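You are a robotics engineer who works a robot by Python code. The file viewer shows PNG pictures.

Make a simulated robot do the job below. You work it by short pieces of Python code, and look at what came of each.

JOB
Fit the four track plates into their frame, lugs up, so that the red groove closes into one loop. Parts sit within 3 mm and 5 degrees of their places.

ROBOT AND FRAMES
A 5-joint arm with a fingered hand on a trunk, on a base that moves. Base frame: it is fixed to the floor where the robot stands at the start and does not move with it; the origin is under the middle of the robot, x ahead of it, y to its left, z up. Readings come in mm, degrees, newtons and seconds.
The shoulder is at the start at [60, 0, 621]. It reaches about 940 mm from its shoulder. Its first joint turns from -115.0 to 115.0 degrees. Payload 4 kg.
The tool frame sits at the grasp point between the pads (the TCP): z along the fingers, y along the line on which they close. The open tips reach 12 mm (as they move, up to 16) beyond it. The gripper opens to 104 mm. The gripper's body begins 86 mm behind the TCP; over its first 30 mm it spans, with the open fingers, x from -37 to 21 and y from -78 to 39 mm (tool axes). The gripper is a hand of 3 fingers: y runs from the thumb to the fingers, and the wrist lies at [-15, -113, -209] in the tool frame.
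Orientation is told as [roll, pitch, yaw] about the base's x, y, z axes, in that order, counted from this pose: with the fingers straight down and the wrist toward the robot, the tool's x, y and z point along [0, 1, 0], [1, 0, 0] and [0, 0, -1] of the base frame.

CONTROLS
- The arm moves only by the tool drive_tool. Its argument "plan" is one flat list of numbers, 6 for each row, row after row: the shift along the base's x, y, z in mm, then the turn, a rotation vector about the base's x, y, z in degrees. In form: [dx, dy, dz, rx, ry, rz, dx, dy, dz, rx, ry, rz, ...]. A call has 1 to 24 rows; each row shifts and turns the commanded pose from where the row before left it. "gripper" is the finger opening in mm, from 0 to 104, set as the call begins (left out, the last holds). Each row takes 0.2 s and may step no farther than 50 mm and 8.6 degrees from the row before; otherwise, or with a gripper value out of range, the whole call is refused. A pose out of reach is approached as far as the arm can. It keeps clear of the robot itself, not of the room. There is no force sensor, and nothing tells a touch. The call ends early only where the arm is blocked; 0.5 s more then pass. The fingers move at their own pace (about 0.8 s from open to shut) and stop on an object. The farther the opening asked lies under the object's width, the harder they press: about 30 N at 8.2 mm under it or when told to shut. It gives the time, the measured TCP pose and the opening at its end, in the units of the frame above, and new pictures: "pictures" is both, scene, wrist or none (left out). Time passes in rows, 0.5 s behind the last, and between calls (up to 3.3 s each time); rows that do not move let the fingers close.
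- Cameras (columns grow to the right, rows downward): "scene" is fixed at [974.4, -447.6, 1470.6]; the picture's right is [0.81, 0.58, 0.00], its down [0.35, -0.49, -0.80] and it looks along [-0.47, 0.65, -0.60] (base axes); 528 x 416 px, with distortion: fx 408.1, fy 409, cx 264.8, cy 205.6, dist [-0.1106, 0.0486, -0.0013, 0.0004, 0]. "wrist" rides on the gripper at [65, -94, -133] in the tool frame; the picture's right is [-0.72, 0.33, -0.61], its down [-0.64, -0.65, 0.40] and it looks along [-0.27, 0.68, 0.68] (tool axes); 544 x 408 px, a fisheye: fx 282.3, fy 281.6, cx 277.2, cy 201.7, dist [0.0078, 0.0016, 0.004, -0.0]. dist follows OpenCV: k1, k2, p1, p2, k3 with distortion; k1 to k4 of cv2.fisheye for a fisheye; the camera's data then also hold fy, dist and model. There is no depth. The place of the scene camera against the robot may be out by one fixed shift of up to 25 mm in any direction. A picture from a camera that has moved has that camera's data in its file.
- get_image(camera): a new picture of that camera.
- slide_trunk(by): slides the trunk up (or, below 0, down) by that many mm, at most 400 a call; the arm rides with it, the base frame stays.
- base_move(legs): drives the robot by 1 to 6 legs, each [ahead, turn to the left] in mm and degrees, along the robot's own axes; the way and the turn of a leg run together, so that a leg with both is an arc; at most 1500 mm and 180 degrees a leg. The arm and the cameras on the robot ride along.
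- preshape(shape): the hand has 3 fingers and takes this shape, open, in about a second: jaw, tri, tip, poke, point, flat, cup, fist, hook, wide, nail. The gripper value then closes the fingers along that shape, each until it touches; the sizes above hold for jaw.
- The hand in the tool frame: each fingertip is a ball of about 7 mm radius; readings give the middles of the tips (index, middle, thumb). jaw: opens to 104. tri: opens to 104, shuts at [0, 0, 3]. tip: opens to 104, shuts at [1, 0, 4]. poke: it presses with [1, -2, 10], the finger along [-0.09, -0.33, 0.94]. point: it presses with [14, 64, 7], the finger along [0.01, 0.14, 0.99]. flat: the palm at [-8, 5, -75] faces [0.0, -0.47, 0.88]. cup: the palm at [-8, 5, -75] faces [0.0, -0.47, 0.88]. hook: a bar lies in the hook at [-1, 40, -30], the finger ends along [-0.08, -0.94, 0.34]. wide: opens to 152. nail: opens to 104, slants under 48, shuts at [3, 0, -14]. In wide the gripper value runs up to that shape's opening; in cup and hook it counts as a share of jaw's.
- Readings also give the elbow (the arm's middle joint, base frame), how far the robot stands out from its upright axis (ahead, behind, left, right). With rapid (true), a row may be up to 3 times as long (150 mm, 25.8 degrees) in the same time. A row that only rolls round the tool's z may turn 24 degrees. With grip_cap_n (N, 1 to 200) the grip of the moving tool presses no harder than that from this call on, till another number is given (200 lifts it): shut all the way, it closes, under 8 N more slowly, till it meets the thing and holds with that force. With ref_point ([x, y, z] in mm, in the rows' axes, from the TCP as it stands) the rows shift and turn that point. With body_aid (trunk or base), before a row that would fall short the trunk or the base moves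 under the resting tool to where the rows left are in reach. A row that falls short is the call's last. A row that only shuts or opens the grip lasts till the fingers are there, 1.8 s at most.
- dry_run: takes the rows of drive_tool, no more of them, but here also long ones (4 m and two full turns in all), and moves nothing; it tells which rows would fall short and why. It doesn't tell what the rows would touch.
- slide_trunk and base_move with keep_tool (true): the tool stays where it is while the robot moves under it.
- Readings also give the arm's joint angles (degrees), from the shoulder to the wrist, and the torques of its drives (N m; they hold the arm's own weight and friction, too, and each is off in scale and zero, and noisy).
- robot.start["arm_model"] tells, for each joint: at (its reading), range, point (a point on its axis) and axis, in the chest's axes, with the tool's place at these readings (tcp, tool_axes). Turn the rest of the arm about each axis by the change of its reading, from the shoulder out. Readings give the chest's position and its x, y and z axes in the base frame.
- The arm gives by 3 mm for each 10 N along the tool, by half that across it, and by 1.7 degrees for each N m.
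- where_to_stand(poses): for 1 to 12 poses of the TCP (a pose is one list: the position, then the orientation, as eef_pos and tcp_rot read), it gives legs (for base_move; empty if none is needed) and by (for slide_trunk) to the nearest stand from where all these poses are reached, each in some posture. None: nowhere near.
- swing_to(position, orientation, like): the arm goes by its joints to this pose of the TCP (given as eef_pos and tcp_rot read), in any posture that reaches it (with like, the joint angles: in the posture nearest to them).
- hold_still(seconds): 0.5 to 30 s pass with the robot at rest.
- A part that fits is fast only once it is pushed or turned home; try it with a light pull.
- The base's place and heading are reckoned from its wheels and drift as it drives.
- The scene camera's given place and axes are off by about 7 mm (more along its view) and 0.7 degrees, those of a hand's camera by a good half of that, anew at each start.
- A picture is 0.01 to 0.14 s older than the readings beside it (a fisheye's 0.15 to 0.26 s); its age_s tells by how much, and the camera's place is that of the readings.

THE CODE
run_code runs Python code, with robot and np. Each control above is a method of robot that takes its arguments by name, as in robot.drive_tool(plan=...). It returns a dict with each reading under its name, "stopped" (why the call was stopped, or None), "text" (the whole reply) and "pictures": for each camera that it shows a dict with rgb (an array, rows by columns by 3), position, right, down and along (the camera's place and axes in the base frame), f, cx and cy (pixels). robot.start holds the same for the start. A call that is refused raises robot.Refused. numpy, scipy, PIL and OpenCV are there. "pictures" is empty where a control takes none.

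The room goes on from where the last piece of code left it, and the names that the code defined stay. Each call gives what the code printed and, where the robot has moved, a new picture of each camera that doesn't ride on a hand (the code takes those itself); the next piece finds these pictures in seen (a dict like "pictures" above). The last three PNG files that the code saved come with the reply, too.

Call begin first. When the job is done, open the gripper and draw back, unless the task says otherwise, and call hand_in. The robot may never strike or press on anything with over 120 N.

Request:
begin()

```text
The code runs in /workdir/runs/start0.
t: 0.0
eef_pos: [142.3, 262.4, 1019.2]
tcp_rot: [0.2, 0.1, 69.1]
grip_width: 103.9
shape: jaw
fingertips: [[6.2, 57.4, 3.4], [-10.9, 58.6, 3.8], [0.8, -58.7, 2.0]]
joint angles: [-69.5, -17.8, 0.0, 63.7, 0.0, 97.0, 0.6]
joint torques: [0.04, -1.96, -0.08, -5.18, 0.02, -0.69, 0.05]
elbow: [36.7, -65.4, 955.8]
trunk travel left (down, up): [-134.0, 856.0]
robot x, y, heading: [-4.0, -1.5, -0.2]
stands out: [286.0, 286.0, 333.0, 326.0]
chest position: [0.3, 0.1, 619.9]
chest axes: [[1.0, 0.0, 0.0], [0.0, 1.0, -0.0001], [0.0, 0.0001, 1.0]]
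at 0 s; pictures: scene
```

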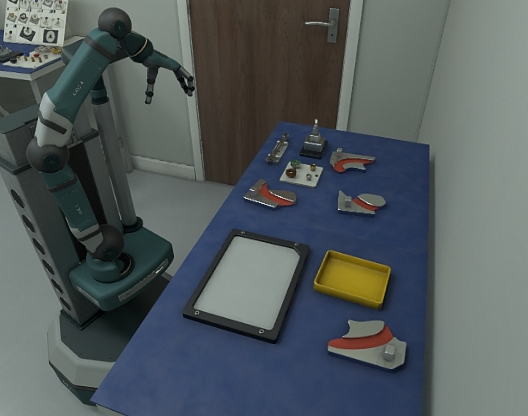

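```python
import pprint, cv2
from PIL import Image
s=robot.start
for k,v in s.items():
    if k!='pictures': print(k, v)
for c,p in s['pictures'].items():
    print(c,{k:v for k,v in p.items() if k!='rgb'})
im=s['pictures']['scene']['rgb']
Image.fromarray(im).resize((528*3,416*3),Image.LANCZOS).save('s.png')
r=robot.get_image(camera='wrist')
print(r['text'])
p=r['pictures']['wrist'];print({k:v for k,v in p.items() if k!='rgb'})
Image.fromarray(p['rgb']).resize((544*2,408*2),Image.LANCZOS).save('w.png')
```

```text
stopped None
text t: 0.0
eef_pos: [142.3, 262.4, 1019.2]
tcp_rot: [0.2, 0.1, 69.1]
grip_width: 103.9
shape: jaw
fingertips: [[6.2, 57.4, 3.4], [-10.9, 58.6, 3.8], [0.8, -58.7, 2.0]]
joint angles: [-69.5, -17.8, 0.0, 63.7, 0.0, 97.0, 0.6]
joint torques: [0.04, -1.96, -0.08, -5.18, 0.02, -0.69, 0.05]
elbow: [36.7, -65.4, 955.8]
trunk travel left (down, up): [-134.0, 856.0]
robot x, y, heading: [-4.0, -1.5, -0.2]
stands out: [286.0, 286.0, 333.0, 326.0]
chest position: [0.3, 0.1, 619.9]
chest axes: [[1.0, 0.0, 0.0], [0.0, 1.0, -0.0001], [0.0, 0.0001, 1.0]]
t 0.0
eef_pos [142.3, 262.4, 1019.2]
tcp_rot [0.2, 0.1, 69.1]
grip_width 103.9
shape jaw
fingertips [[6.2, 57.4, 3.4], [-10.9, 58.6, 3.8], [0.8, -58.7, 2.0]]
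joint angles [-69.5, -17.8, 0.0, 63.7, 0.0, 97.0, 0.6]
joint torques [0.04, -1.96, -0.08, -5.18, 0.02, -0.69, 0.05]
elbow [36.7, -65.4, 955.8]
trunk travel left (down, up) [-134.0, 856.0]
robot x, y, heading [-4.0, -1.5, -0.2]
stands out [286.0, 286.0, 333.0, 326.0]
chest position [0.3, 0.1, 619.9]
chest axes [[1.0, 0.0, 0.0], [0.0, 1.0, -0.0001], [0.0, 0.0001, 1.0]]
arm_model {'at': [-69.45, -17.76, 0.0, 63.72, 0.0, 97.04, 0.58], 'range': [[-112.0, 112.0], [-18.0, 155.0], [0.0, 0.0], [2.0, 147.0], [0.0, 0.0], [-115.0, 115.0], [-172.0, 172.0]], 'point': [[60.0, -0.1, -99.9], [60.0, -0.1, 0.1], [49.1, -29.2, 97.0], [36.2, -63.7, 334.7], [55.7, -11.7, 440.4], [116.5, 150.6, 608.1], [131.3, 190.1, 552.2]], 'axis': [[0.0, 0.0001, -1.0], [-0.9364, 0.351, 0.0], [0.0, 0.0, 0.0], [-0.9364, 0.351, 0.0], [0.0, 0.0, 0.0], [-0.9364, 0.351, 0.0], [0.2112, 0.5636, -0.7986]], 'slides': [False, False, False, False, False, False, False], 'tcp': [141.9, 262.5, 398.9], 'tool_axes': [[-0.9335, 0.3585, 0.0061], [0.3585, 0.9335, 0.0001], [-0.0057, 0.0023, -1.0]]}
scene {'position': array([ 974.4, -447.6, 1470.6]), 'right': array([0.8122, 0.5834, 0.    ]), 'down': array([ 0.3491, -0.486 , -0.8012]), 'along': array([-0.4674,  0.6507, -0.5984]), 'f': 408.1, 'cx': 264.8, 'cy': 205.6, 'fy': 409.0, 'dist': array([-0.1106,  0.0486, -0.0013,  0.0004,  0.    ]), 'model': 'radial', 'age_s': 0.038}
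wrist {'position': array([  49.2,  198.5, 1153.1]), 'right': array([0.7908, 0.0448, 0.6105]), 'down': array([ 0.3618, -0.8386, -0.4071]), 'along': array([ 0.4937,  0.5428, -0.6794]), 'f': 282.3, 'cx': 277.2, 'cy': 201.7, 'fy': 281.6, 'dist': array([ 0.0078,  0.0016,  0.004 , -0.    ]), 'model': 'fisheye', 'age_s': 0.156}
taken
{'position': array([  49.2,  198.5, 1153.1]), 'right': array([0.7908, 0.0448, 0.6105]), 'down': array([ 0.3618, -0.8386, -0.4071]), 'along': array([ 0.4937,  0.5428, -0.6794]), 'f': 282.3, 'cx': 277.2, 'cy': 201.7, 'fy': 281.6, 'dist': array([ 0.0078,  0.0016,  0.004 , -0.    ]), 'model': 'fisheye', 'age_s': 0.156}
at 0 s; pictures: s.png, w.png
```

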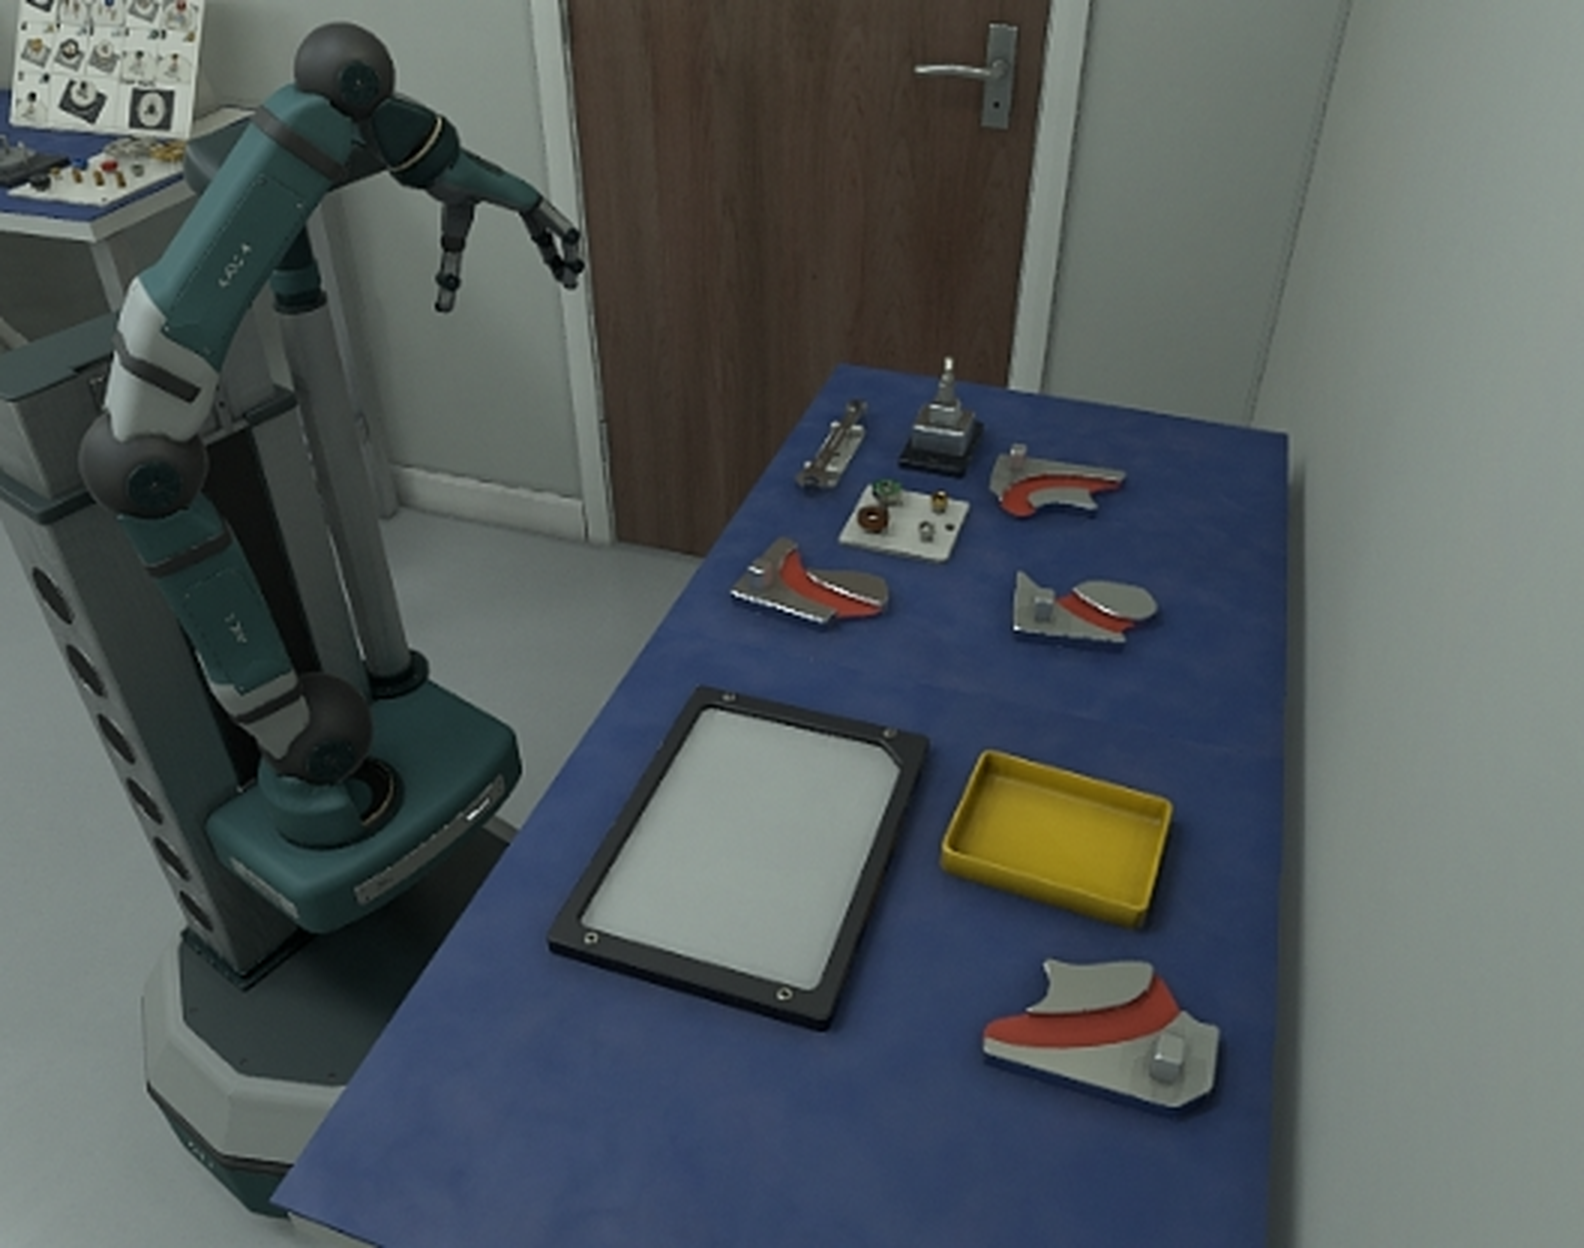

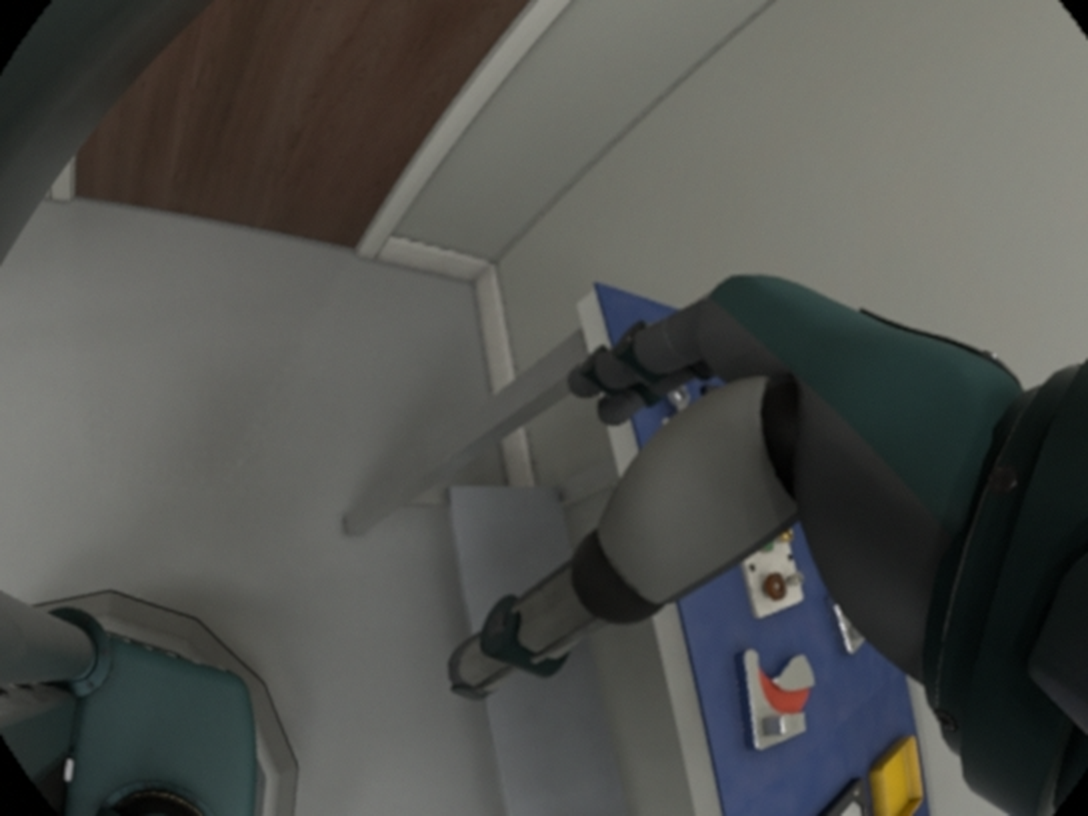

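```python
from scipy.spatial.transform import Rotation as Rot
from scipy.optimize import least_squares
np.set_printoptions(precision=2,suppress=True,linewidth=150)
def camR(p): return np.array([p['right'],p['down'],p['along']],float)
def K(p): return np.array([[p['f'],0,p['cx']],[0,p['fy'],p['cy']],[0,0,1.]])
def proj(p,P):
    P=np.atleast_2d(np.array(P,float)); c=(P-p['position'])@camR(p).T
    d=p['dist']
    if p['model']=='fisheye':
        r=np.hypot(c[:,0],c[:,1])+1e-12; th=np.arctan2(r,c[:,2])
        td=th*(1+d[0]*th**2+d[1]*th**4+d[2]*th**6+d[3]*th**8)
        x=c[:,0]/r*td;y=c[:,1]/r*td
    else:
        a=c[:,0]/c[:,2];b=c[:,1]/c[:,2];r2=a*a+b*b
        k=1+d[0]*r2+d[1]*r2**2+d[4]*r2**3
        x=a*k+2*d[2]*a*b+d[3]*(r2+2*a*a); y=b*k+d[2]*(r2+2*b*b)+2*d[3]*a*b
    return np.c_[x*p['f']+p['cx'],y*p['fy']+p['cy']]
def ray(p,uv):
    uv=np.atleast_2d(np.array(uv,float)); d=p['dist']
    x=(uv[:,0]-p['cx'])/p['f'];y=(uv[:,1]-p['cy'])/p['fy']
    if p['model']=='fisheye':
        td=np.hypot(x,y)+1e-12; th=td.copy()
        for i in range(20): th=td/(1+d[0]*th**2+d[1]*th**4+d[2]*th**6+d[3]*th**8)
        c=np.c_[x/td*np.sin(th),y/td*np.sin(th),np.cos(th)]
    else:
        a,b=x.copy(),y.copy()
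        for i in range(30):
            r2=a*a+b*b;k=1+d[0]*r2+d[1]*r2**2+d[4]*r2**3
            a,b=(x-2*d[2]*a*b-d[3]*(r2+2*a*a))/k,(y-d[2]*(r2+2*b*b)-2*d[3]*a*b)/k
        c=np.c_[a,b,np.ones_like(a)]
    v=c@camR(p); return v/np.linalg.norm(v,axis=1)[:,None]
def onz(p,uv,z):
    v=ray(p,uv); t=(z-p['position'][2])/v[:,2]; return p['position']+v*t[:,None]
def tri(obs):
    A=np.zeros((3,3));b=np.zeros(3)
    for p,uv in obs:
        v=ray(p,uv)[0];M=np.eye(3)-np.outer(v,v);A+=M;b+=M@p['position']
    X=np.linalg.solve(A,b); return X,[ (proj(p,X)[0]-uv).round(1) for p,uv in obs]
S0=s['pictures']['scene']; W0=p
print(tri([(S0,(838/3,366/3)),(W0,(595/2,284/2))]))
print(tri([(S0,(872/3,517/3)),(W0,(775/2,586/2))]))
print(tri([(S0,(760/3,565/3)),(W0,(776/2,722/2))]))
for z in (750,800):
  print(z)
  for n,uv in dict(tbl_fl=(838,366),tbl_fr=(1288,435),tbl_nl=(272,1198),f1=(698,688),f2=(930,735),f3=(830,1018),f4=(548,935),lugA=(1168,1050),lugB=(1043,600),lugC=(760,568),lugD=(1018,452),tray=(1058,835)).items():
    print(n,onz(S0,np.array(uv)/3,z)[0])
```

```text
(array([292.49, 575.82, 882.48]), [array([-1.4,  3. ]), array([ 3.7, -4.5])])
(array([497.58, 326.11, 895.58]), [array([-1.4,  2. ]), array([ 2.3, -2.7])])
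(array([468.27, 202.51, 903.77]), [array([-1.5,  1.5]), array([ 2. , -2.6])])
750
tbl_fl [127.6  833.01 750.  ]
tbl_fr [ 693.18 1006.16  750.  ]
tbl_nl [ 498.92 -338.47  750.  ]
f1 [403.31 196.47 750.  ]
f2 [608.13 265.24 750.  ]
f3 [700.87 -24.76 750.  ]
f4 [492.26 -87.64 750.  ]
lugA [903.52  85.44 750.  ]
lugB [598.35 504.72 750.  ]
lugC [333.2  383.79 750.  ]
lugD [437.32 762.53 750.  ]
tray [752.71 222.45 750.  ]
800
tbl_fl [186.36 744.15 800.  ]
tbl_fr [712.69 905.29 800.  ]
tbl_nl [ 531.92 -346.04  800.  ]
f1 [442.93 151.78 800.  ]
f2 [633.55 215.78 800.  ]
f3 [719.85 -54.1  800.  ]
f4 [ 525.71 -112.62  800.  ]
lugA [908.44  48.46 800.  ]
lugB [624.44 438.65 800.  ]
lugC [377.69 326.1  800.  ]
lugD [474.59 678.56 800.  ]
tray [768.09 175.96 800.  ]
at 0 s; pictures: none, as the robot has not moved
```

```python
def ortho(p,z,x0,x1,y0,y1,sc=1.0,grid=None,interp=cv2.INTER_CUBIC):
    # image: up = +x, left = +y
    xs=np.arange(x1,x0,-1/sc); ys=np.arange(y1,y0,-1/sc)
    X,Y=np.meshgrid(xs,ys,indexing='ij')
    uv=proj(p,np.c_[X.ravel(),Y.ravel(),np.full(X.size,z)]).astype(np.float32)
    o=cv2.remap(p['rgb'],uv[:,0].reshape(X.shape),uv[:,1].reshape(X.shape),interp)
    o=np.ascontiguousarray(o)
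    if grid:
        for x in np.arange(np.ceil(x0/grid)*grid,x1,grid):
            r=int(round((x1-x)*sc)); cv2.line(o,(0,r),(12,r),(255,255,0),1); cv2.putText(o,str(int(x)),(14,r+4),0,0.4,(255,255,0),1)
            for y in np.arange(np.ceil(y0/grid)*grid,y1,grid):
                c=int(round((y1-y)*sc)); cv2.drawMarker(o,(c,r),(0,255,0),cv2.MARKER_CROSS,5,1)
        for y in np.arange(np.ceil(y0/grid)*grid,y1,grid):
            c=int(round((y1-y)*sc)); cv2.line(o,(c,0),(c,12),(255,255,0),1); cv2.putText(o,str(int(y)),(c-12,24),0,0.4,(255,255,0),1)
    return o
def save(n,a): Image.fromarray(a).save(n)
save('o.png',ortho(S0,890,200,1050,-450,800,1.2,100))
```

```text
at 0 s; pictures: o.png
```

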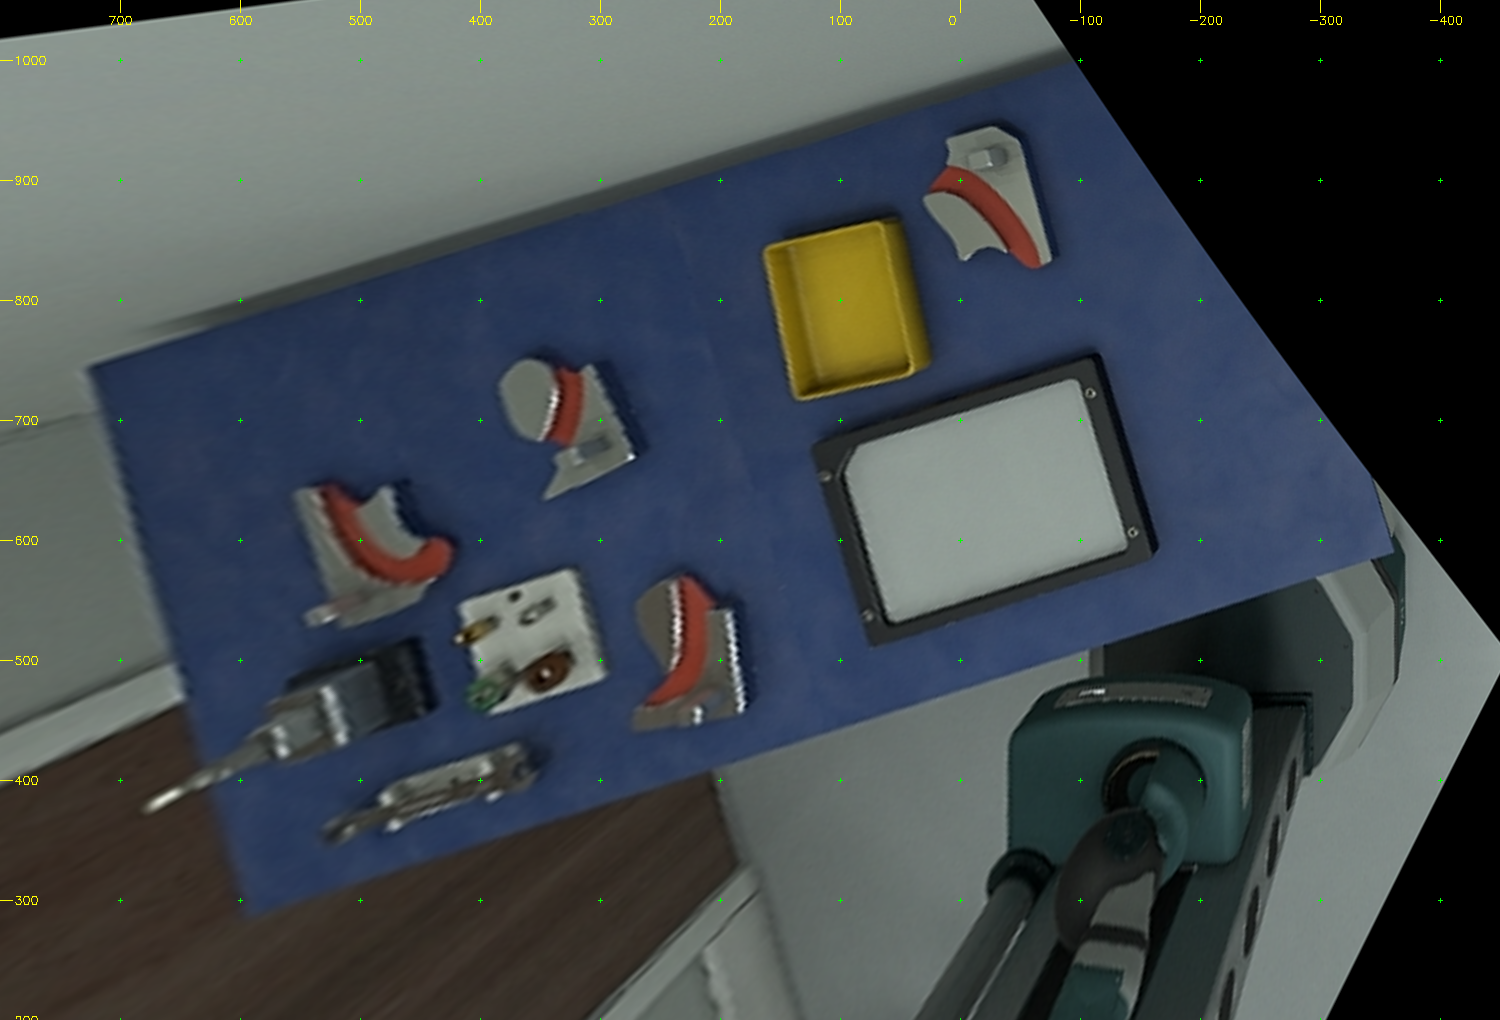

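```python
AM=s['arm_model']
IDX=[0,1,3,5,6]
Q0=np.array(AM['at'])[IDX]; PT=np.array(AM['point'])[IDX]; AX=np.array(AM['axis'])[IDX]; AX/=np.linalg.norm(AX,axis=1)[:,None]
RNG=np.array(AM['range'])[IDX]
T0=np.array(AM['tcp']); RT0=Rot.from_matrix(np.array(AM['tool_axes']).T).as_matrix()
RREF=np.array([[0,1,0],[1,0,0],[0,0,-1.]]).T
def rpy2R(r): return Rot.from_euler('xyz',r,degrees=True).as_matrix()@RREF
def R2rpy(R): return Rot.from_matrix(R@RREF.T).as_euler('xyz',degrees=True)
print(rpy2R(s['tcp_rot']),RT0)
def fkc(q):
    R=np.eye(3);t=np.zeros(3);pts=[]
    for i in range(5):
        pts.append(R@PT[i]+t)
        Ri=Rot.from_rotvec(AX[i]*np.radians(q[i]-Q0[i])).as_matrix()
        t=t+R@(PT[i]-Ri@PT[i]);R=R@Ri
    return R@T0+t,R@RT0,np.array(pts)
def chest(r): return np.array(r['chest position']),np.array(r['chest axes']).T
def fk(q,ch):
    p,R,pts=fkc(q); return ch[1]@p+ch[0],ch[1]@R,pts@ch[1].T+ch[0]
def qof(r): return np.array(r['joint angles'])[IDX]
print(fkc([0,-17.76,63.72,97.04,0]))
r=robot.slide_trunk(by=350);print(r['text'])
print(fk(qof(r),chest(r)))
```

```text
[[-0.93  0.36 -0.  ]
 [ 0.36  0.93 -0.  ]
 [ 0.   -0.   -1.  ]] [[-0.93  0.36 -0.01]
 [ 0.36  0.93  0.  ]
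 [ 0.01  0.   -1.  ]]
(array([334.56,  15.  , 398.78]), array([[-0.,  1.,  0.],
       [ 1.,  0.,  0.],
       [ 0.,  0., -1.]]), array([[ 60.  ,  -0.1 , -99.9 ],
       [ 60.01,  -0.11,   0.1 ],
       [ -7.87,  -0.17, 334.71],
       [221.01,  -0.15, 608.08],
       [263.19,  -0.14, 552.18]]))
t: 4.7
eef_pos: [142.3, 261.9, 1368.3]
tcp_rot: [0.2, 0.1, 69.1]
grip_width: 103.9
shape: jaw
fingertips: [[6.2, 57.4, 3.4], [-10.9, 58.6, 3.8], [0.8, -58.7, 2.0]]
joint angles: [-69.4, -17.9, 0.0, 64.1, 0.0, 96.9, 0.6]
joint torques: [-0.18, -1.22, -0.02, -5.38, 0.03, -0.61, 0.06]
elbow: [35.0, -64.3, 1305.7]
trunk travel left (down, up): [-484.0, 506.0]
robot x, y, heading: [-4.0, -1.5, -0.2]
stands out: [286.0, 286.0, 333.0, 326.0]
chest position: [0.5, -0.2, 970.6]
chest axes: [[1.0, 0.0, 0.0001], [0.0, 1.0, 0.0001], [-0.0001, -0.0001, 1.0]]
(array([ 142.57,  262.16, 1368.22]), array([[-0.93,  0.36, -0.01],
       [ 0.36,  0.93,  0.  ],
       [ 0.01, -0.  , -1.  ]]), array([[  60.51,   -0.29,  870.71],
       [  60.5 ,   -0.3 ,  970.71],
       [  36.32,  -64.68, 1305.13],
       [ 117.19,  150.59, 1577.6 ],
       [ 131.99,  190.  , 1521.63]]))
at 5 s; pictures: scene
```

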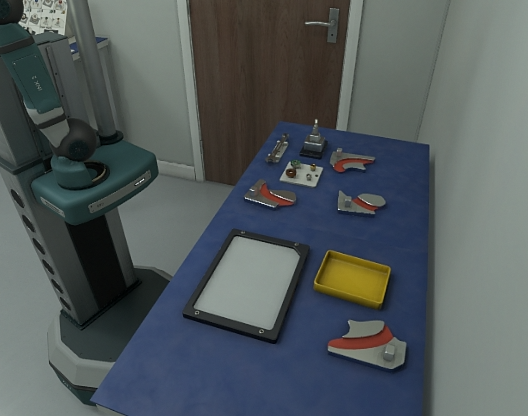

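```python
ST={'r':r}
P0=143.0
def ik(pos,pitch,roll,ch,q=None):
    if q is None: q=np.array([0,30,60,50,0.])
    def f(x):
        qq=[x[0],x[1],x[2],pitch-x[1]-x[2],roll]
        return fk(qq,ch)[0]-pos
    d=ch[1].T@(np.array(pos)-ch[0])-[60,0,0]
    so=least_squares(f,[-np.degrees(np.arctan2(d[1],d[0])),q[1],max(q[2],20)])
    x=so.x;qq=np.array([x[0],x[1],x[2],pitch-x[1]-x[2],roll])
    ok=np.linalg.norm(so.fun)<0.1 and np.all(qq>=RNG[:,0]) and np.all(qq<=RNG[:,1])
    return qq,ok
def meas(r): return np.array(r['eef_pos']),rpy2R(r['tcp_rot'])
ST['cmd']=meas(r)
def rows_from(poses,start):
    rows=[];p,R=start
    for pn,Rn in poses:
        rows.append(np.r_[pn-p,Rot.from_matrix(Rn@R.T).as_rotvec(degrees=True)]);p,R=pn,Rn
    return np.array(rows)
def brief(r):
    print('t',r['t'],'pos',r['eef_pos'],'rot',r['tcp_rot'],'w',r['grip_width'],'q',qof(r),'tq',np.array(r['joint torques'])[IDX],'stop',r['stopped'])
def run(poses,**kw):
    for i in range(0,len(poses),24):
        seg=poses[i:i+24]
        rows=rows_from(seg,ST['cmd'])
        r=robot.drive_tool(plan=[float(v) for v in rows.ravel()],**kw)
        ST['r']=r;ST['cmd']=seg[-1]
        if r['stopped']:
            print('STOPPED',r['text']);ST['cmd']=meas(r);raise RuntimeError('stopped')
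    return r
def path(pos,pitch=None,roll=None,step=35,astep=6):
    r=ST['r'];ch=chest(r);q=qof(r);p0=ST['cmd'][0];pi0=q[1:4].sum();ro0=q[4]
    if pitch is None: pitch=pi0
    if roll is None: roll=ro0
    pos=np.array(pos,float)
    qe,ok=ik(pos,pitch,roll,ch,q)
    assert ok,('unreachable',qe)
    n=int(max(1,np.ceil(np.linalg.norm(pos-p0)/step),np.ceil((abs(pitch-pi0)+abs(roll-ro0)+abs(qe[0]-q[0]))/astep)))
    while True:
        out=[];qq=q
        for k in range(1,n+1):
            a=k/n;p=p0+(pos-p0)*a
            qq,ok=ik(p,pi0+(pitch-pi0)*a,ro0+(roll-ro0)*a,ch,qq)
            assert ok or (k<n and np.all(qq>=RNG[:,0]-0.5) and np.all(qq<=RNG[:,1]+0.5)),('path',k,qq)
            out.append((p,fk(qq,ch)[1]))
        rw=rows_from(out,ST['cmd'])
        if np.linalg.norm(rw[:,3:],axis=1).max()<8.4: return out
        n+=2
        assert n<120
def go(pos,pitch=None,roll=None,step=35,astep=6,quiet=False,**kw):
    r=run(path(pos,pitch,roll,step,astep),**kw)
    if not quiet: brief(r)
    return r
r=go([400,200,1300],143,0)
r=go([600,0,1100],143,0)
print(ST['cmd'][0],R2rpy(ST['cmd'][1]))
VIEWS=[]
def snap(name=None,sc=2):
    r=robot.hold_still(seconds=0.5);ST['r']=r
    p=robot.get_image(camera='wrist')['pictures']['wrist']
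    p=dict(p);p['r']=r;VIEWS.append(p)
    if name: Image.fromarray(p['rgb']).resize((544*sc,408*sc),Image.LANCZOS).save(name)
    return p
p=snap('w.png');brief(ST['r'])
```

```text
Traceback (most recent call last):
  File "code5", line 55, in <module>
    r=go([400,200,1300],143,0)
  File "code5", line 52, in go
    r=run(path(pos,pitch,roll,step,astep),**kw)
          ~~~~^^^^^^^^^^^^^^^^^^^^^^^^^^^
  File "code5", line 45, in path
    assert ok or (k<n and np.all(qq>=RNG[:,0]-0.5) and np.all(qq<=RNG[:,1]+0.5)),('path',k,qq)
           ^^^^^^^^^^^^^^^^^^^^^^^^^^^^^^^^^^^^^^^^^^^^^^^^^^^^^^^^^^^^^^^^^^^^^
AssertionError: ('path', 1, array([-62.69, -18.71,  66.74,  95.06,   0.53]))
at 5 s; pictures: none, as the robot has not moved
```

```python
r=go([200,400,1300],143,0)
r=go([450,220,1250],143,0)
r=go([600,0,1100],143,0)
print(ST['cmd'][0],R2rpy(ST['cmd'][1]))
VIEWS=[]
def snap(name=None,sc=2):
    r=robot.hold_still(seconds=0.5);ST['r']=r
    p=robot.get_image(camera='wrist')['pictures']['wrist']
    p=dict(p);p['r']=r;VIEWS.append(p)
    if name: Image.fromarray(p['rgb']).resize((544*sc,408*sc),Image.LANCZOS).save(name)
    return p
p=snap('w.png');brief(ST['r'])
```

```text
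t 6.2 pos [199.4, 398.3, 1301.7] rot [0.1, 0.0, 68.5] w 103.6 q [-68.6  -4.1  66.2  80.9   0.1] tq [-0.29 -6.81 -6.37 -0.73  0.09] stop None
t 9.1 pos [450.3, 219.2, 1252.0] rot [-0.1, -0.3, 27.3] w 103.6 q [-27.3  -5.   76.4  71.2   0. ] tq [ 0.38 -7.03 -7.37 -0.69  0.02] stop None
t 11.3 pos [600.1, 2.1, 1101.5] rot [0.1, 0.1, -1.8] w 103.6 q [ 1.5  5.6 89.5 48.   0.2] tq [  0.53 -11.38  -7.82  -0.74   0.03] stop None
[ 600.    0. 1100.] [-0.   -0.   -1.59]
t 11.8 pos [600.8, 0.3, 1101.0] rot [0.1, 0.0, -1.8] w 103.6 q [ 1.6  5.6 89.6 47.8  0.1] tq [ -0.22 -10.74  -7.85  -0.74   0.06] stop None
at 12 s; pictures: scene, w.png
```

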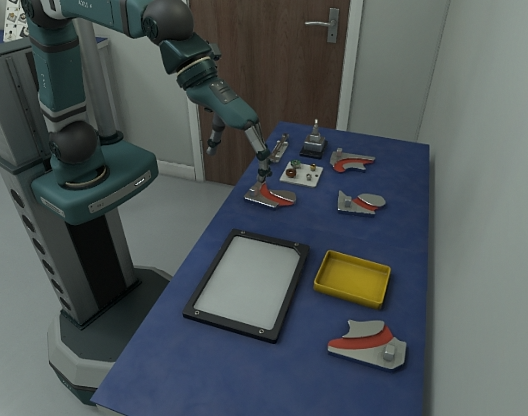

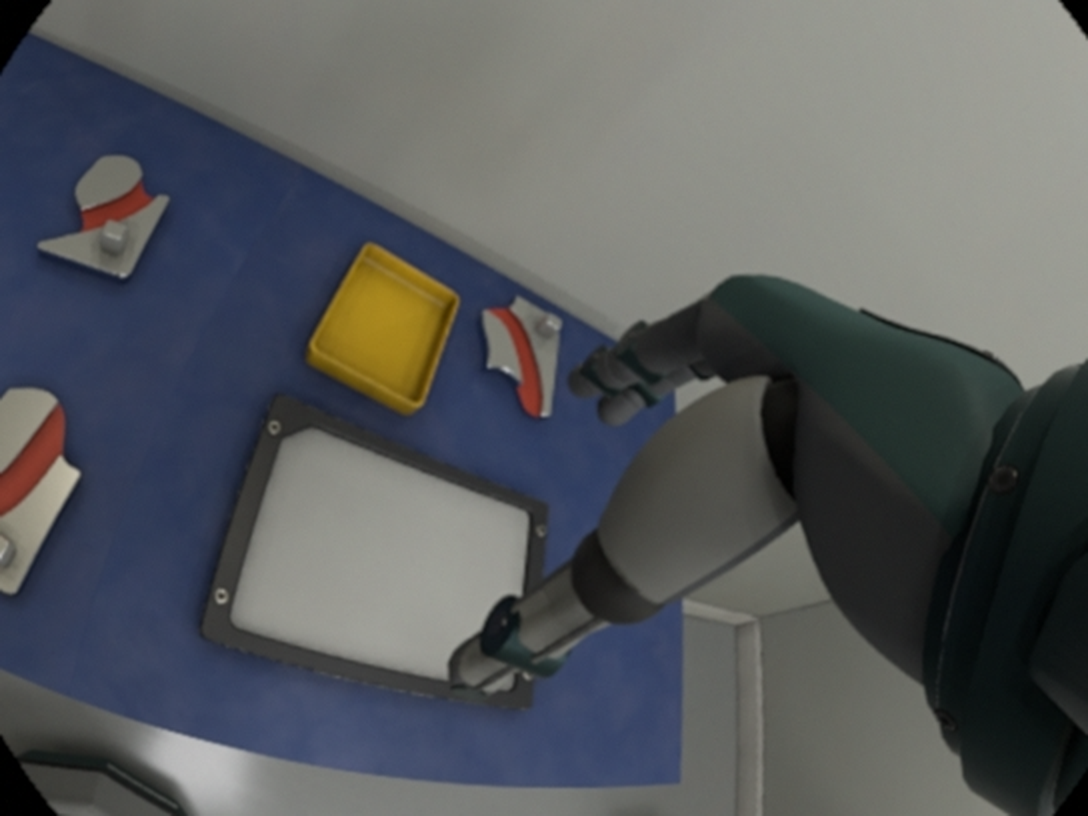

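```python
def sheet(ps,name,cols=2):
    ims=[p['rgb'] if isinstance(p,dict) else p for p in ps]
    while len(ims)%cols: ims.append(np.zeros_like(ims[0]))
    save(name,np.vstack([np.hstack(ims[i:i+cols]) for i in range(0,len(ims),cols)]))
go([680,-90,1020],143,0);snap()
go([650,-160,1030],175,0);snap()
go([620,-20,1030],175,0);snap()
go([680,210,1020],170,0);snap()
go([480,110,1020],175,0);snap()
go([540,130,1010],143,0);snap()
sheet(VIEWS[1:],'w.png',3)
```

```text
t 13.7 pos [680.0, -90.4, 1019.4] rot [0.1, -0.2, -9.7] w 103.6 q [ 9.8 21.3 81.8 39.7 -0.1] tq [ -0.04 -15.53  -7.88  -0.72   0.06] stop None
t 16.2 pos [650.2, -158.5, 1029.7] rot [0.1, 31.9, -17.1] w 103.6 q [16.5 50.2 28.2 96.5  0.6] tq [ -0.12 -19.97  -7.43  -0.09  -0.01] stop None
t 18.2 pos [617.8, -19.6, 1028.9] rot [-0.1, 32.0, -3.9] w 103.6 q [ 3.5 33.1 57.8 84.1  0.3] tq [ -0.04 -17.54  -7.63  -0.17   0.  ] stop None
Traceback (most recent call last):
  File "code7", line 9, in <module>
    go([680,210,1020],170,0);snap()
    ~~^^^^^^^^^^^^^^^^^^^^^^
  File "code5", line 52, in go
    r=run(path(pos,pitch,roll,step,astep),**kw)
          ~~~~^^^^^^^^^^^^^^^^^^^^^^^^^^^
  File "code5", line 38, in path
    assert ok,('unreachable',qe)
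           ^^
AssertionError: ('unreachable', array([-17.39,  59.78,  12.32,  97.91,   0.  ]))
at 19 s; pictures: scene
```

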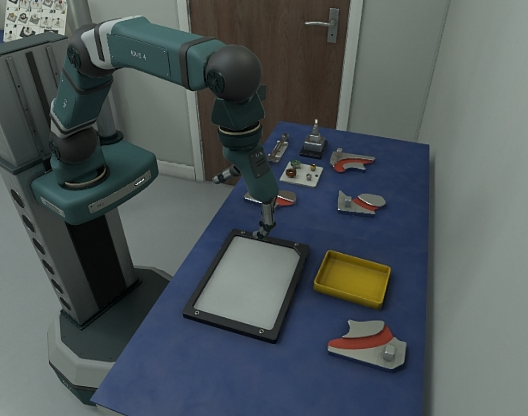

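```python
go([680,210,1020],155,0);snap()
go([480,110,1020],175,0);snap()
go([540,130,1010],143,0);snap()
sheet(VIEWS[1:],'w.png',3)
```

```text
t 20.6 pos [680.6, 210.8, 1021.7] rot [0.1, 12.0, 17.2] w 103.6 q [-17.4  36.7  54.5  63.8   0.4] tq [ -0.42 -18.91  -7.7   -0.57   0.08] stop None
t 22.9 pos [479.9, 111.8, 1021.0] rot [0.0, 31.8, 12.3] w 103.6 q [-12.8   9.8  92.7  72.3   0.5] tq [  0.01 -11.93  -7.65  -0.13  -0.03] stop None
t 25.7 pos [540.9, 131.0, 1009.8] rot [0.3, 0.3, 13.2] w 103.6 q [-13.6   0.4 110.3  32.5   0.4] tq [-0.1  -9.16 -8.03 -0.63  0.07] stop None
at 26 s; pictures: scene, w.png
```

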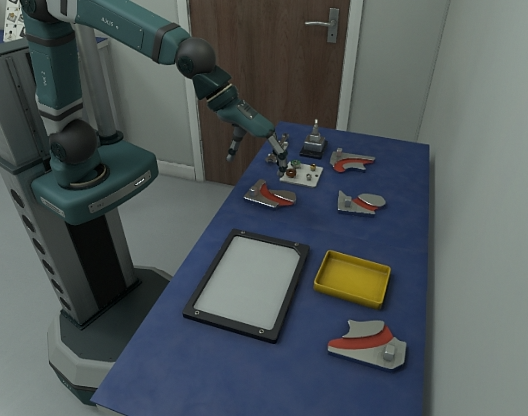

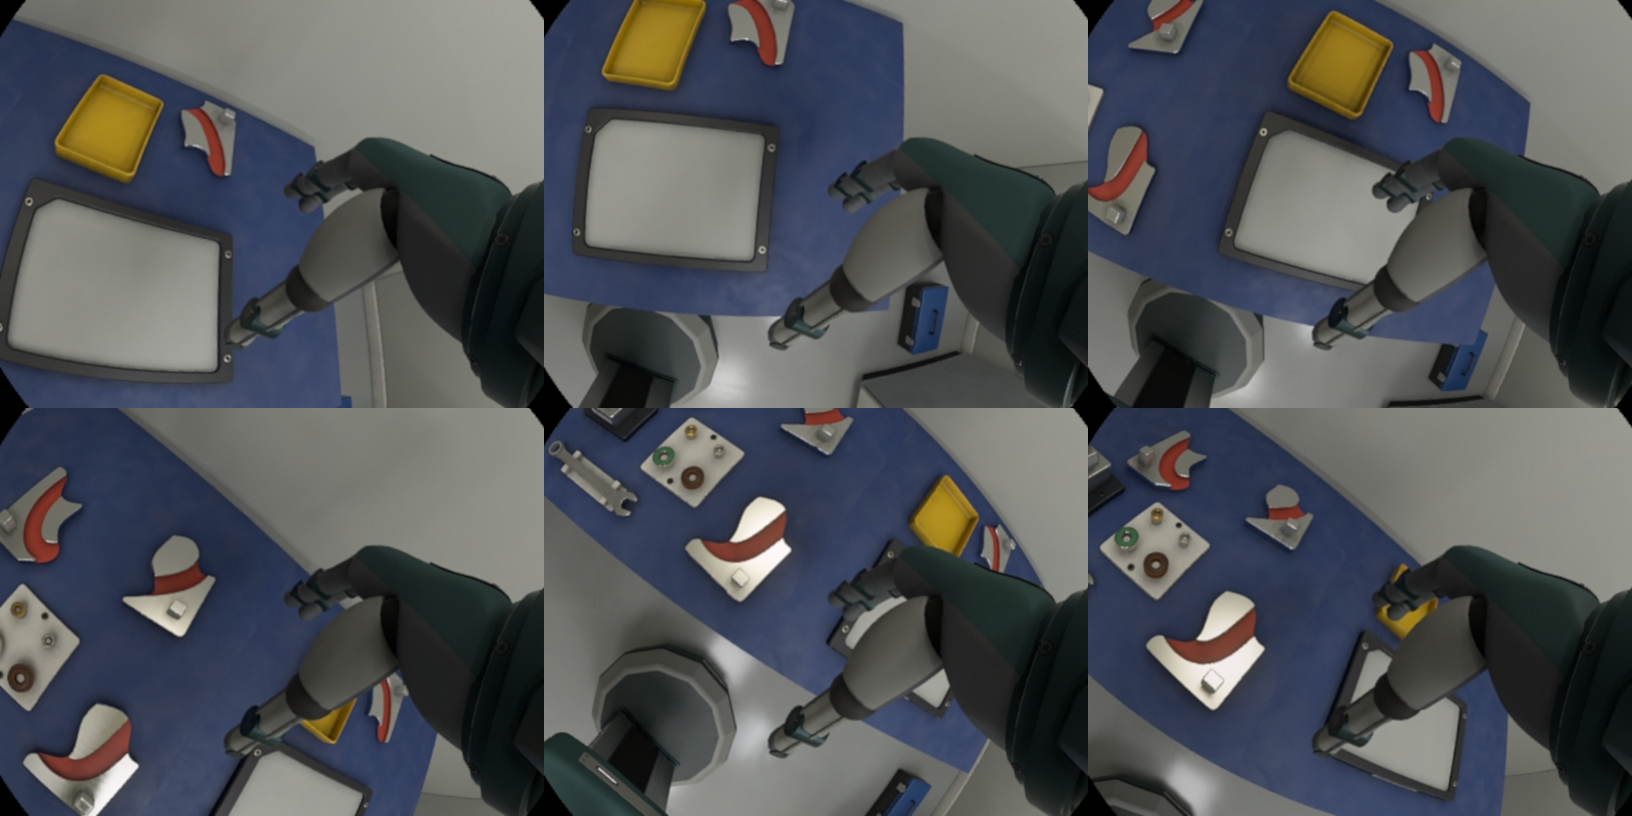

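```python
for z in (960,1000,1020): print(onz(S0,[948/3,358/3],z))
n0=len(VIEWS)
go([620,350,1050],150,0);snap()
go([650,400,1020],143,0);snap()
go([750,260,1000],143,0);snap()
go([820,-60,1000],143,0);snap()
go([800,-170,1000],143,0);snap()
go([700,-60,1000],160,-30);snap()
sheet(VIEWS[n0:],'w.png',3)
```

```text
[[451.3  538.39 960.  ]]
[[ 492.28  461.14 1000.  ]]
[[ 512.77  422.52 1020.  ]]
t 28.1 pos [621.5, 350.7, 1051.7] rot [0.2, 7.0, 30.3] w 103.6 q [-30.7  34.1  55.2  60.7   0.3] tq [ -0.41 -18.    -7.58  -0.6    0.08] stop None
t 29.6 pos [649.6, 400.9, 1023.5] rot [0.0, 0.2, 32.9] w 103.6 q [-32.9  39.5  52.6  51.1   0. ] tq [ -0.26 -19.02  -8.18  -0.61   0.09] stop None
t 31.4 pos [751.3, 263.1, 1000.8] rot [0.2, 0.0, 19.2] w 103.6 q [-19.7  45.9  45.3  51.8   0.5] tq [  0.6  -20.09  -7.97  -0.65   0.03] stop None
t 34.6 pos [819.9, -60.5, 997.2] rot [0.0, 0.1, -5.6] w 103.6 q [ 5.7 55.4 28.3 59.4  0.1] tq [  0.46 -21.6   -8.02  -0.62   0.04] stop None
t 36.4 pos [800.2, -170.7, 1002.3] rot [0.2, 0.0, -14.3] w 103.6 q [14.1 53.7 30.9 58.6  0.3] tq [  0.35 -21.61  -7.61  -0.69   0.01] stop None
t 39.3 pos [699.5, -59.1, 1001.2] rot [-10.5, 19.0, 19.9] w 103.6 q [  4.9  38.6  53.9  67.4 -29.9] tq [  0.69 -18.45  -7.62  -0.46   0.02] stop None
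at 40 s; pictures: scene, w.png
```

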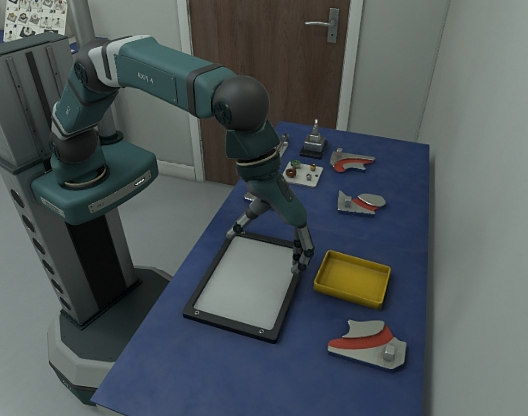

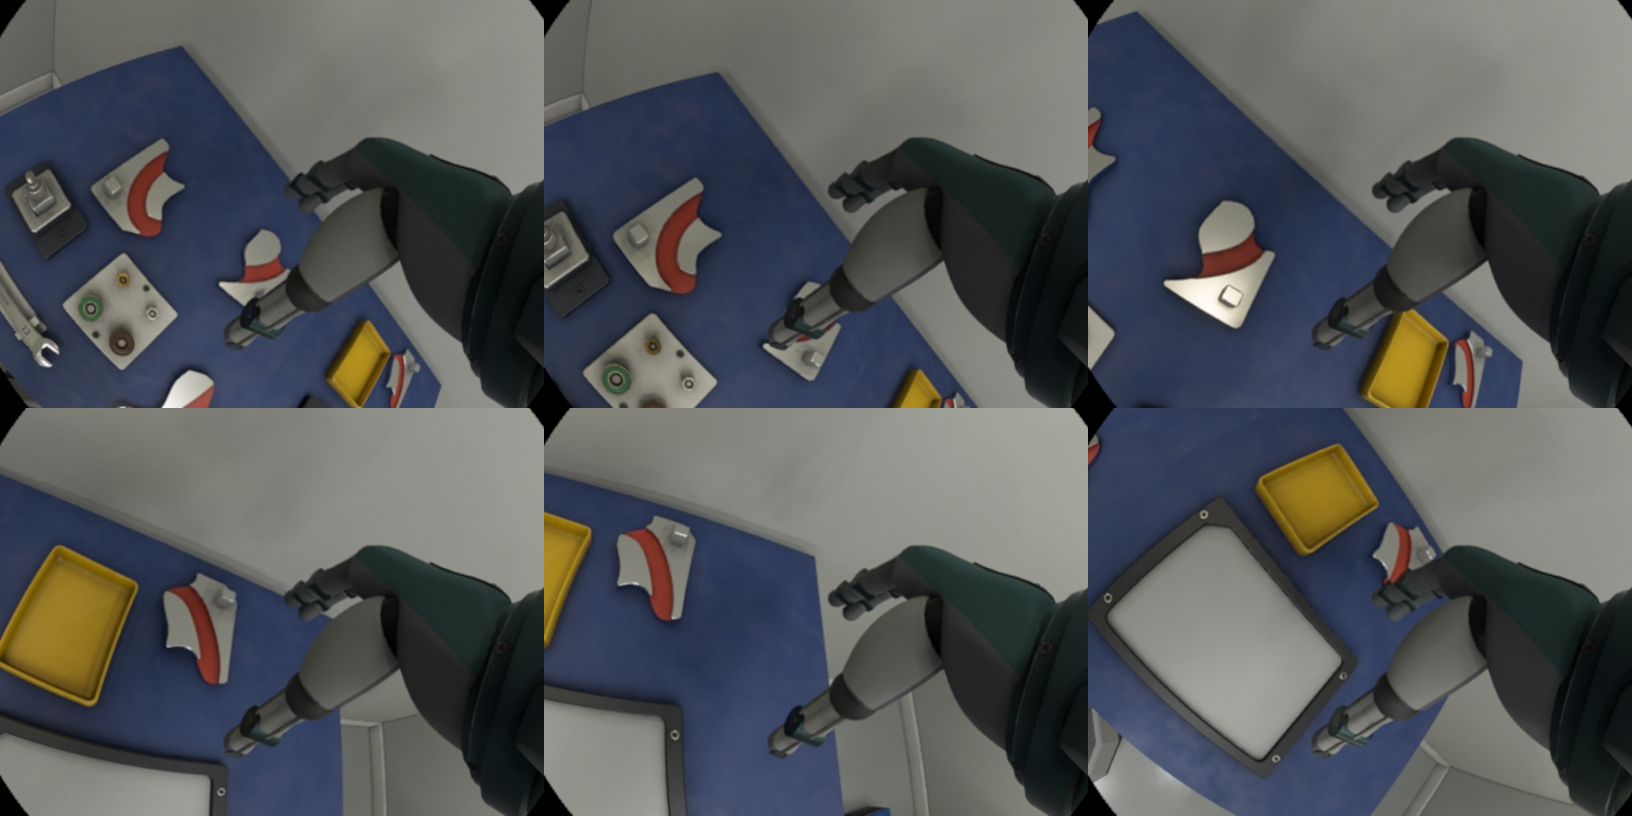

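```python
for i,p in enumerate(VIEWS):
    P,R=meas(p['r']); Pf,Rf,_=fk(qof(p['r']),chest(p['r']))
    print(i,R.T@(p['position']-P),(camR(p)@R)[2].round(4)*100,'fk',Pf-P,Rot.from_matrix(Rf@R.T).as_rotvec(degrees=True))
# rough screw positions
scr=[tri([(VIEWS[2],a),(VIEWS[12],b)])  for a,b in [((44,129),(116,106)),((227,147),(255,268)),((218,250),(188,350)),((33,232),(20,189))]]
for x in scr: print(x)
hol=[tri([(VIEWS[5],a),(VIEWS[7],b)])  for a,b in [((169,29),(143,287)),((126,73),(96,334))]]
for x in hol: print(x)
```

```text
0 [  64.32  -93.76 -131.79] [-26.78  68.4   67.85] fk [ 0.47 -0.39 -0.53] [-0.04  0.01  0.12]
1 [  64.37  -93.18 -132.31] [-27.01  68.24  67.92] fk [-0.09 -1.57  0.67] [-0.14  0.13 -0.02]
2 [  64.64  -94.08 -133.11] [-26.81  68.22  68.02] fk [ 0.13 -0.31 -0.48] [ 0.09  0.08 -0.19]
3 [  64.68  -94.79 -133.35] [-26.75  68.35  67.92] fk [0.42 0.35 0.22] [ 0.03 -0.    0.  ]
4 [  63.76  -92.25 -133.22] [-26.78  68.25  68.  ] fk [ 0.74  0.56 -0.42] [ 0.04  0.12 -0.04]
5 [  63.95  -93.19 -133.51] [-26.98  68.47  67.7 ] fk [ 2.01 -0.41 -0.87] [-0.05 -0.01  0.16]
6 [  64.84  -96.38 -132.56] [-26.73  68.59  67.68] fk [0.2  0.95 0.22] [-0.01 -0.21  0.09]
7 [  64.48  -93.88 -132.56] [-26.71  68.52  67.76] fk [ 1.29 -0.85 -0.06] [-0.    0.01  0.08]
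8 [  62.75  -92.31 -132.68] [-26.94  68.34  67.84] fk [ 1.38 -0.91  0.26] [ 0.05  0.03 -0.08]
9 [  64.36  -94.15 -133.29] [-26.64  68.46  67.86] fk [ 1.45 -0.49  0.96] [ 0.17 -0.04  0.09]
10 [  64.91  -92.51 -134.94] [-26.85  68.25  67.97] fk [ 0.81 -0.28  1.12] [ 0.06 -0.   -0.18]
11 [  66.01  -94.99 -132.18] [-26.95  68.17  68.01] fk [-0.5   0.74 -0.1 ] [0.07 0.19 0.04]
12 [  64.27  -94.4  -132.53] [-26.75  68.21  68.05] fk [ 0.5  -0.06  0.18] [ 0.   -0.01  0.04]
(array([674.17,  95.1 , 871.18]), [array([-0.4, -2.5]), array([-1.9,  2.6])])
(array([ 741.84, -120.59,  871.53]), [array([-0. , -1.7]), array([-1. ,  1.5])])
(array([ 628.09, -157.67,  869.74]), [array([ 0. , -2.2]), array([-1.3,  1.9])])
(array([557.65,  62.61, 860.2 ]), [array([ 0.1, -2.4]), array([-2.1,  2.2])])
(array([575.16, 365.92, 850.12]), [array([ 0.1, -0. ]), array([-0.1, -0. ])])
(array([498.27, 339.32, 851.53]), [array([ 1.4, -0.4]), array([-1.6,  0.2])])
at 40 s; pictures: none, as the robot has not moved
```

```python
hand=np.zeros((408,544),np.uint8)
cv2.fillPoly(hand,[np.array([(280,180),(360,130),(544,165),(544,408),(470,408),(455,340),(395,275),(320,320),(285,345),(225,355),(220,320),(295,260),(300,215)])],1)
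F0=[x[0] for x in scr]+[x[0] for x in hol]
def refine(p,uv,kind,rad=7,rr=None):
    g=cv2.cvtColor(p['rgb'],cv2.COLOR_RGB2GRAY).astype(np.float32)
    if kind=='dark': g=-g
    s1=rr or 2.2
    d=cv2.GaussianBlur(g,(0,0),s1)-cv2.GaussianBlur(g,(0,0),s1*1.6)
    u,v=int(round(uv[0])),int(round(uv[1]))
    w=d[max(v-rad,0):v+rad+1,max(u-rad,0):u+rad+1]
    j,i=np.unravel_index(w.argmax(),w.shape);j+=max(v-rad,0);i+=max(u-rad,0)
    dx=0.5*(d[j,i-1]-d[j,i+1])/(d[j,i-1]-2*d[j,i]+d[j,i+1]);dy=0.5*(d[j-1,i]-d[j+1,i])/(d[j-1,i]-2*d[j,i]+d[j+1,i])
    return np.array([i+dx,j+dy])
OBS=[];tiles=[]
for i,p in enumerate(VIEWS):
    row=[]
    for k,X in enumerate(F0):
        uv=proj(p,X)[0];t=np.zeros((100,100,3),np.uint8)
        if 8<uv[0]<536 and 8<uv[1]<400 and not hand[int(uv[1]),int(uv[0])]:
            u=refine(p,uv,'bright' if k<4 else 'dark')
            M=np.array([[4,0,50-4*u[0]],[0,4,50-4*u[1]]]);t=cv2.warpAffine(p['rgb'],M,(100,100),flags=cv2.INTER_CUBIC)
            cv2.drawMarker(t,(50,50),(255,0,0),cv2.MARKER_CROSS,6,1);cv2.putText(t,f'{i},{k}',(2,12),0,0.4,(0,255,0))
            OBS.append((i,k,u))
        row.append(t)
    tiles.append(np.vstack(row))
save('t.png',np.hstack(tiles))
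```

```text
at 40 s; pictures: t.png
```

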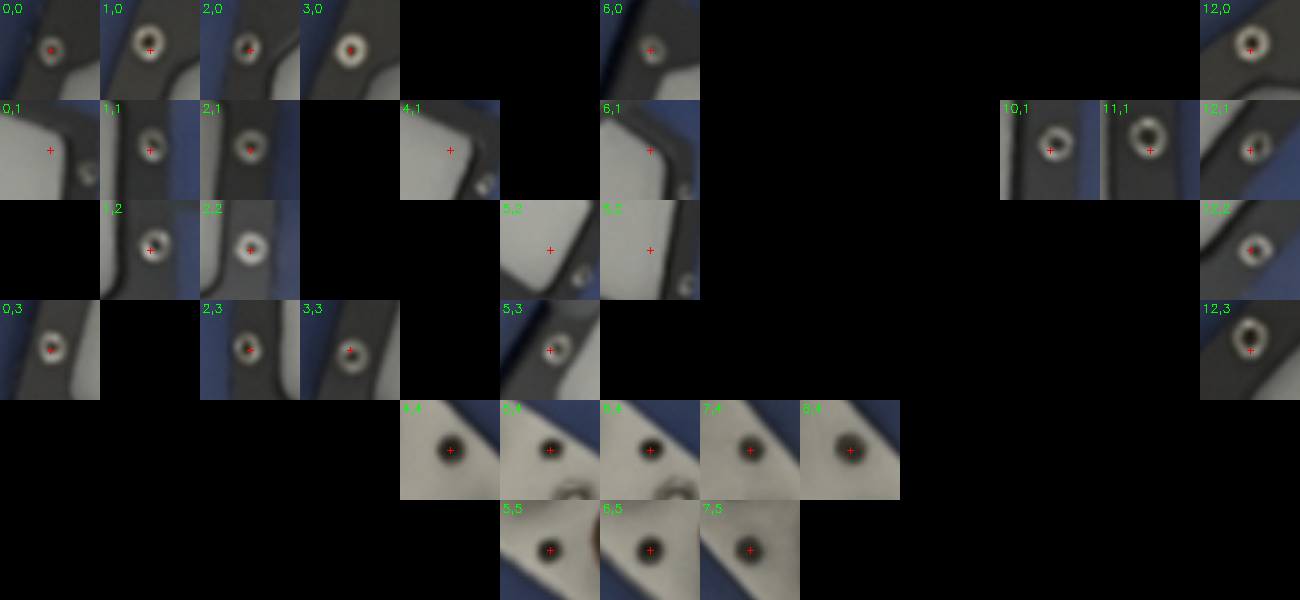

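```python
def ringfind(p,X,srch=9,kind='ring'):
    sc=4;H=srch+7
    o=ortho(p,X[2],X[0]-H,X[0]+H,X[1]-H,X[1]+H,sc)
    g=cv2.cvtColor(o,cv2.COLOR_RGB2GRAY).astype(np.float32)
    n=22;yy,xx=np.mgrid[-n:n+1,-n:n+1]/sc;rr=np.hypot(xx,yy)
    T=np.exp(-((rr-2.7)/1.2)**2) if kind=='ring' else -1/(1+np.exp((rr-3)/0.5))
    m=cv2.matchTemplate(g,T.astype(np.float32),cv2.TM_CCOEFF_NORMED)
    j,i=np.unravel_index(m[1:-1,1:-1].argmax(),(m.shape[0]-2,m.shape[1]-2));j+=1;i+=1
    dx=0.5*(m[j,i-1]-m[j,i+1])/(m[j,i-1]-2*m[j,i]+m[j,i+1]);dy=0.5*(m[j-1,i]-m[j+1,i])/(m[j-1,i]-2*m[j,i]+m[j+1,i])
    Y=np.array([X[0]+H-(j+dy+n)/sc,X[1]+H-(i+dx+n)/sc,X[2]])
    return proj(p,Y)[0],m[j,i]
def vis(uv,m=6): return m<uv[0]<544-m and m<uv[1]<408-m and not hand[int(uv[1]),int(uv[0])]
F0=[np.array([x[0],x[1],858.]) for x in F0[:4]]+F0[4:]
def collect(V,F):
    OBS=[];tiles=[]
    for i,p in enumerate(V):
        row=[]
        for k,X in enumerate(F):
            uv=proj(p,X)[0];t=np.zeros((100,100,3),np.uint8)
            if vis(uv):
                u,sc=ringfind(p,X,14,'ring' if k<4 else 'dark')
                M=np.array([[4,0,50-4*u[0]],[0,4,50-4*u[1]]]);t=cv2.warpAffine(p['rgb'],M,(100,100),flags=cv2.INTER_CUBIC)
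                cv2.drawMarker(t,(50,50),(255,0,0),cv2.MARKER_CROSS,6,1);cv2.putText(t,f'{i},{k} {sc:.2f}',(2,12),0,0.4,(0,255,0))
                if sc>0.6: OBS.append((i,k,u))
            row.append(t)
        tiles.append(np.vstack(row))
    save('t.png',np.hstack(tiles));return OBS
OBS=collect(VIEWS,F0)
```

```text
at 40 s; pictures: t.png
```

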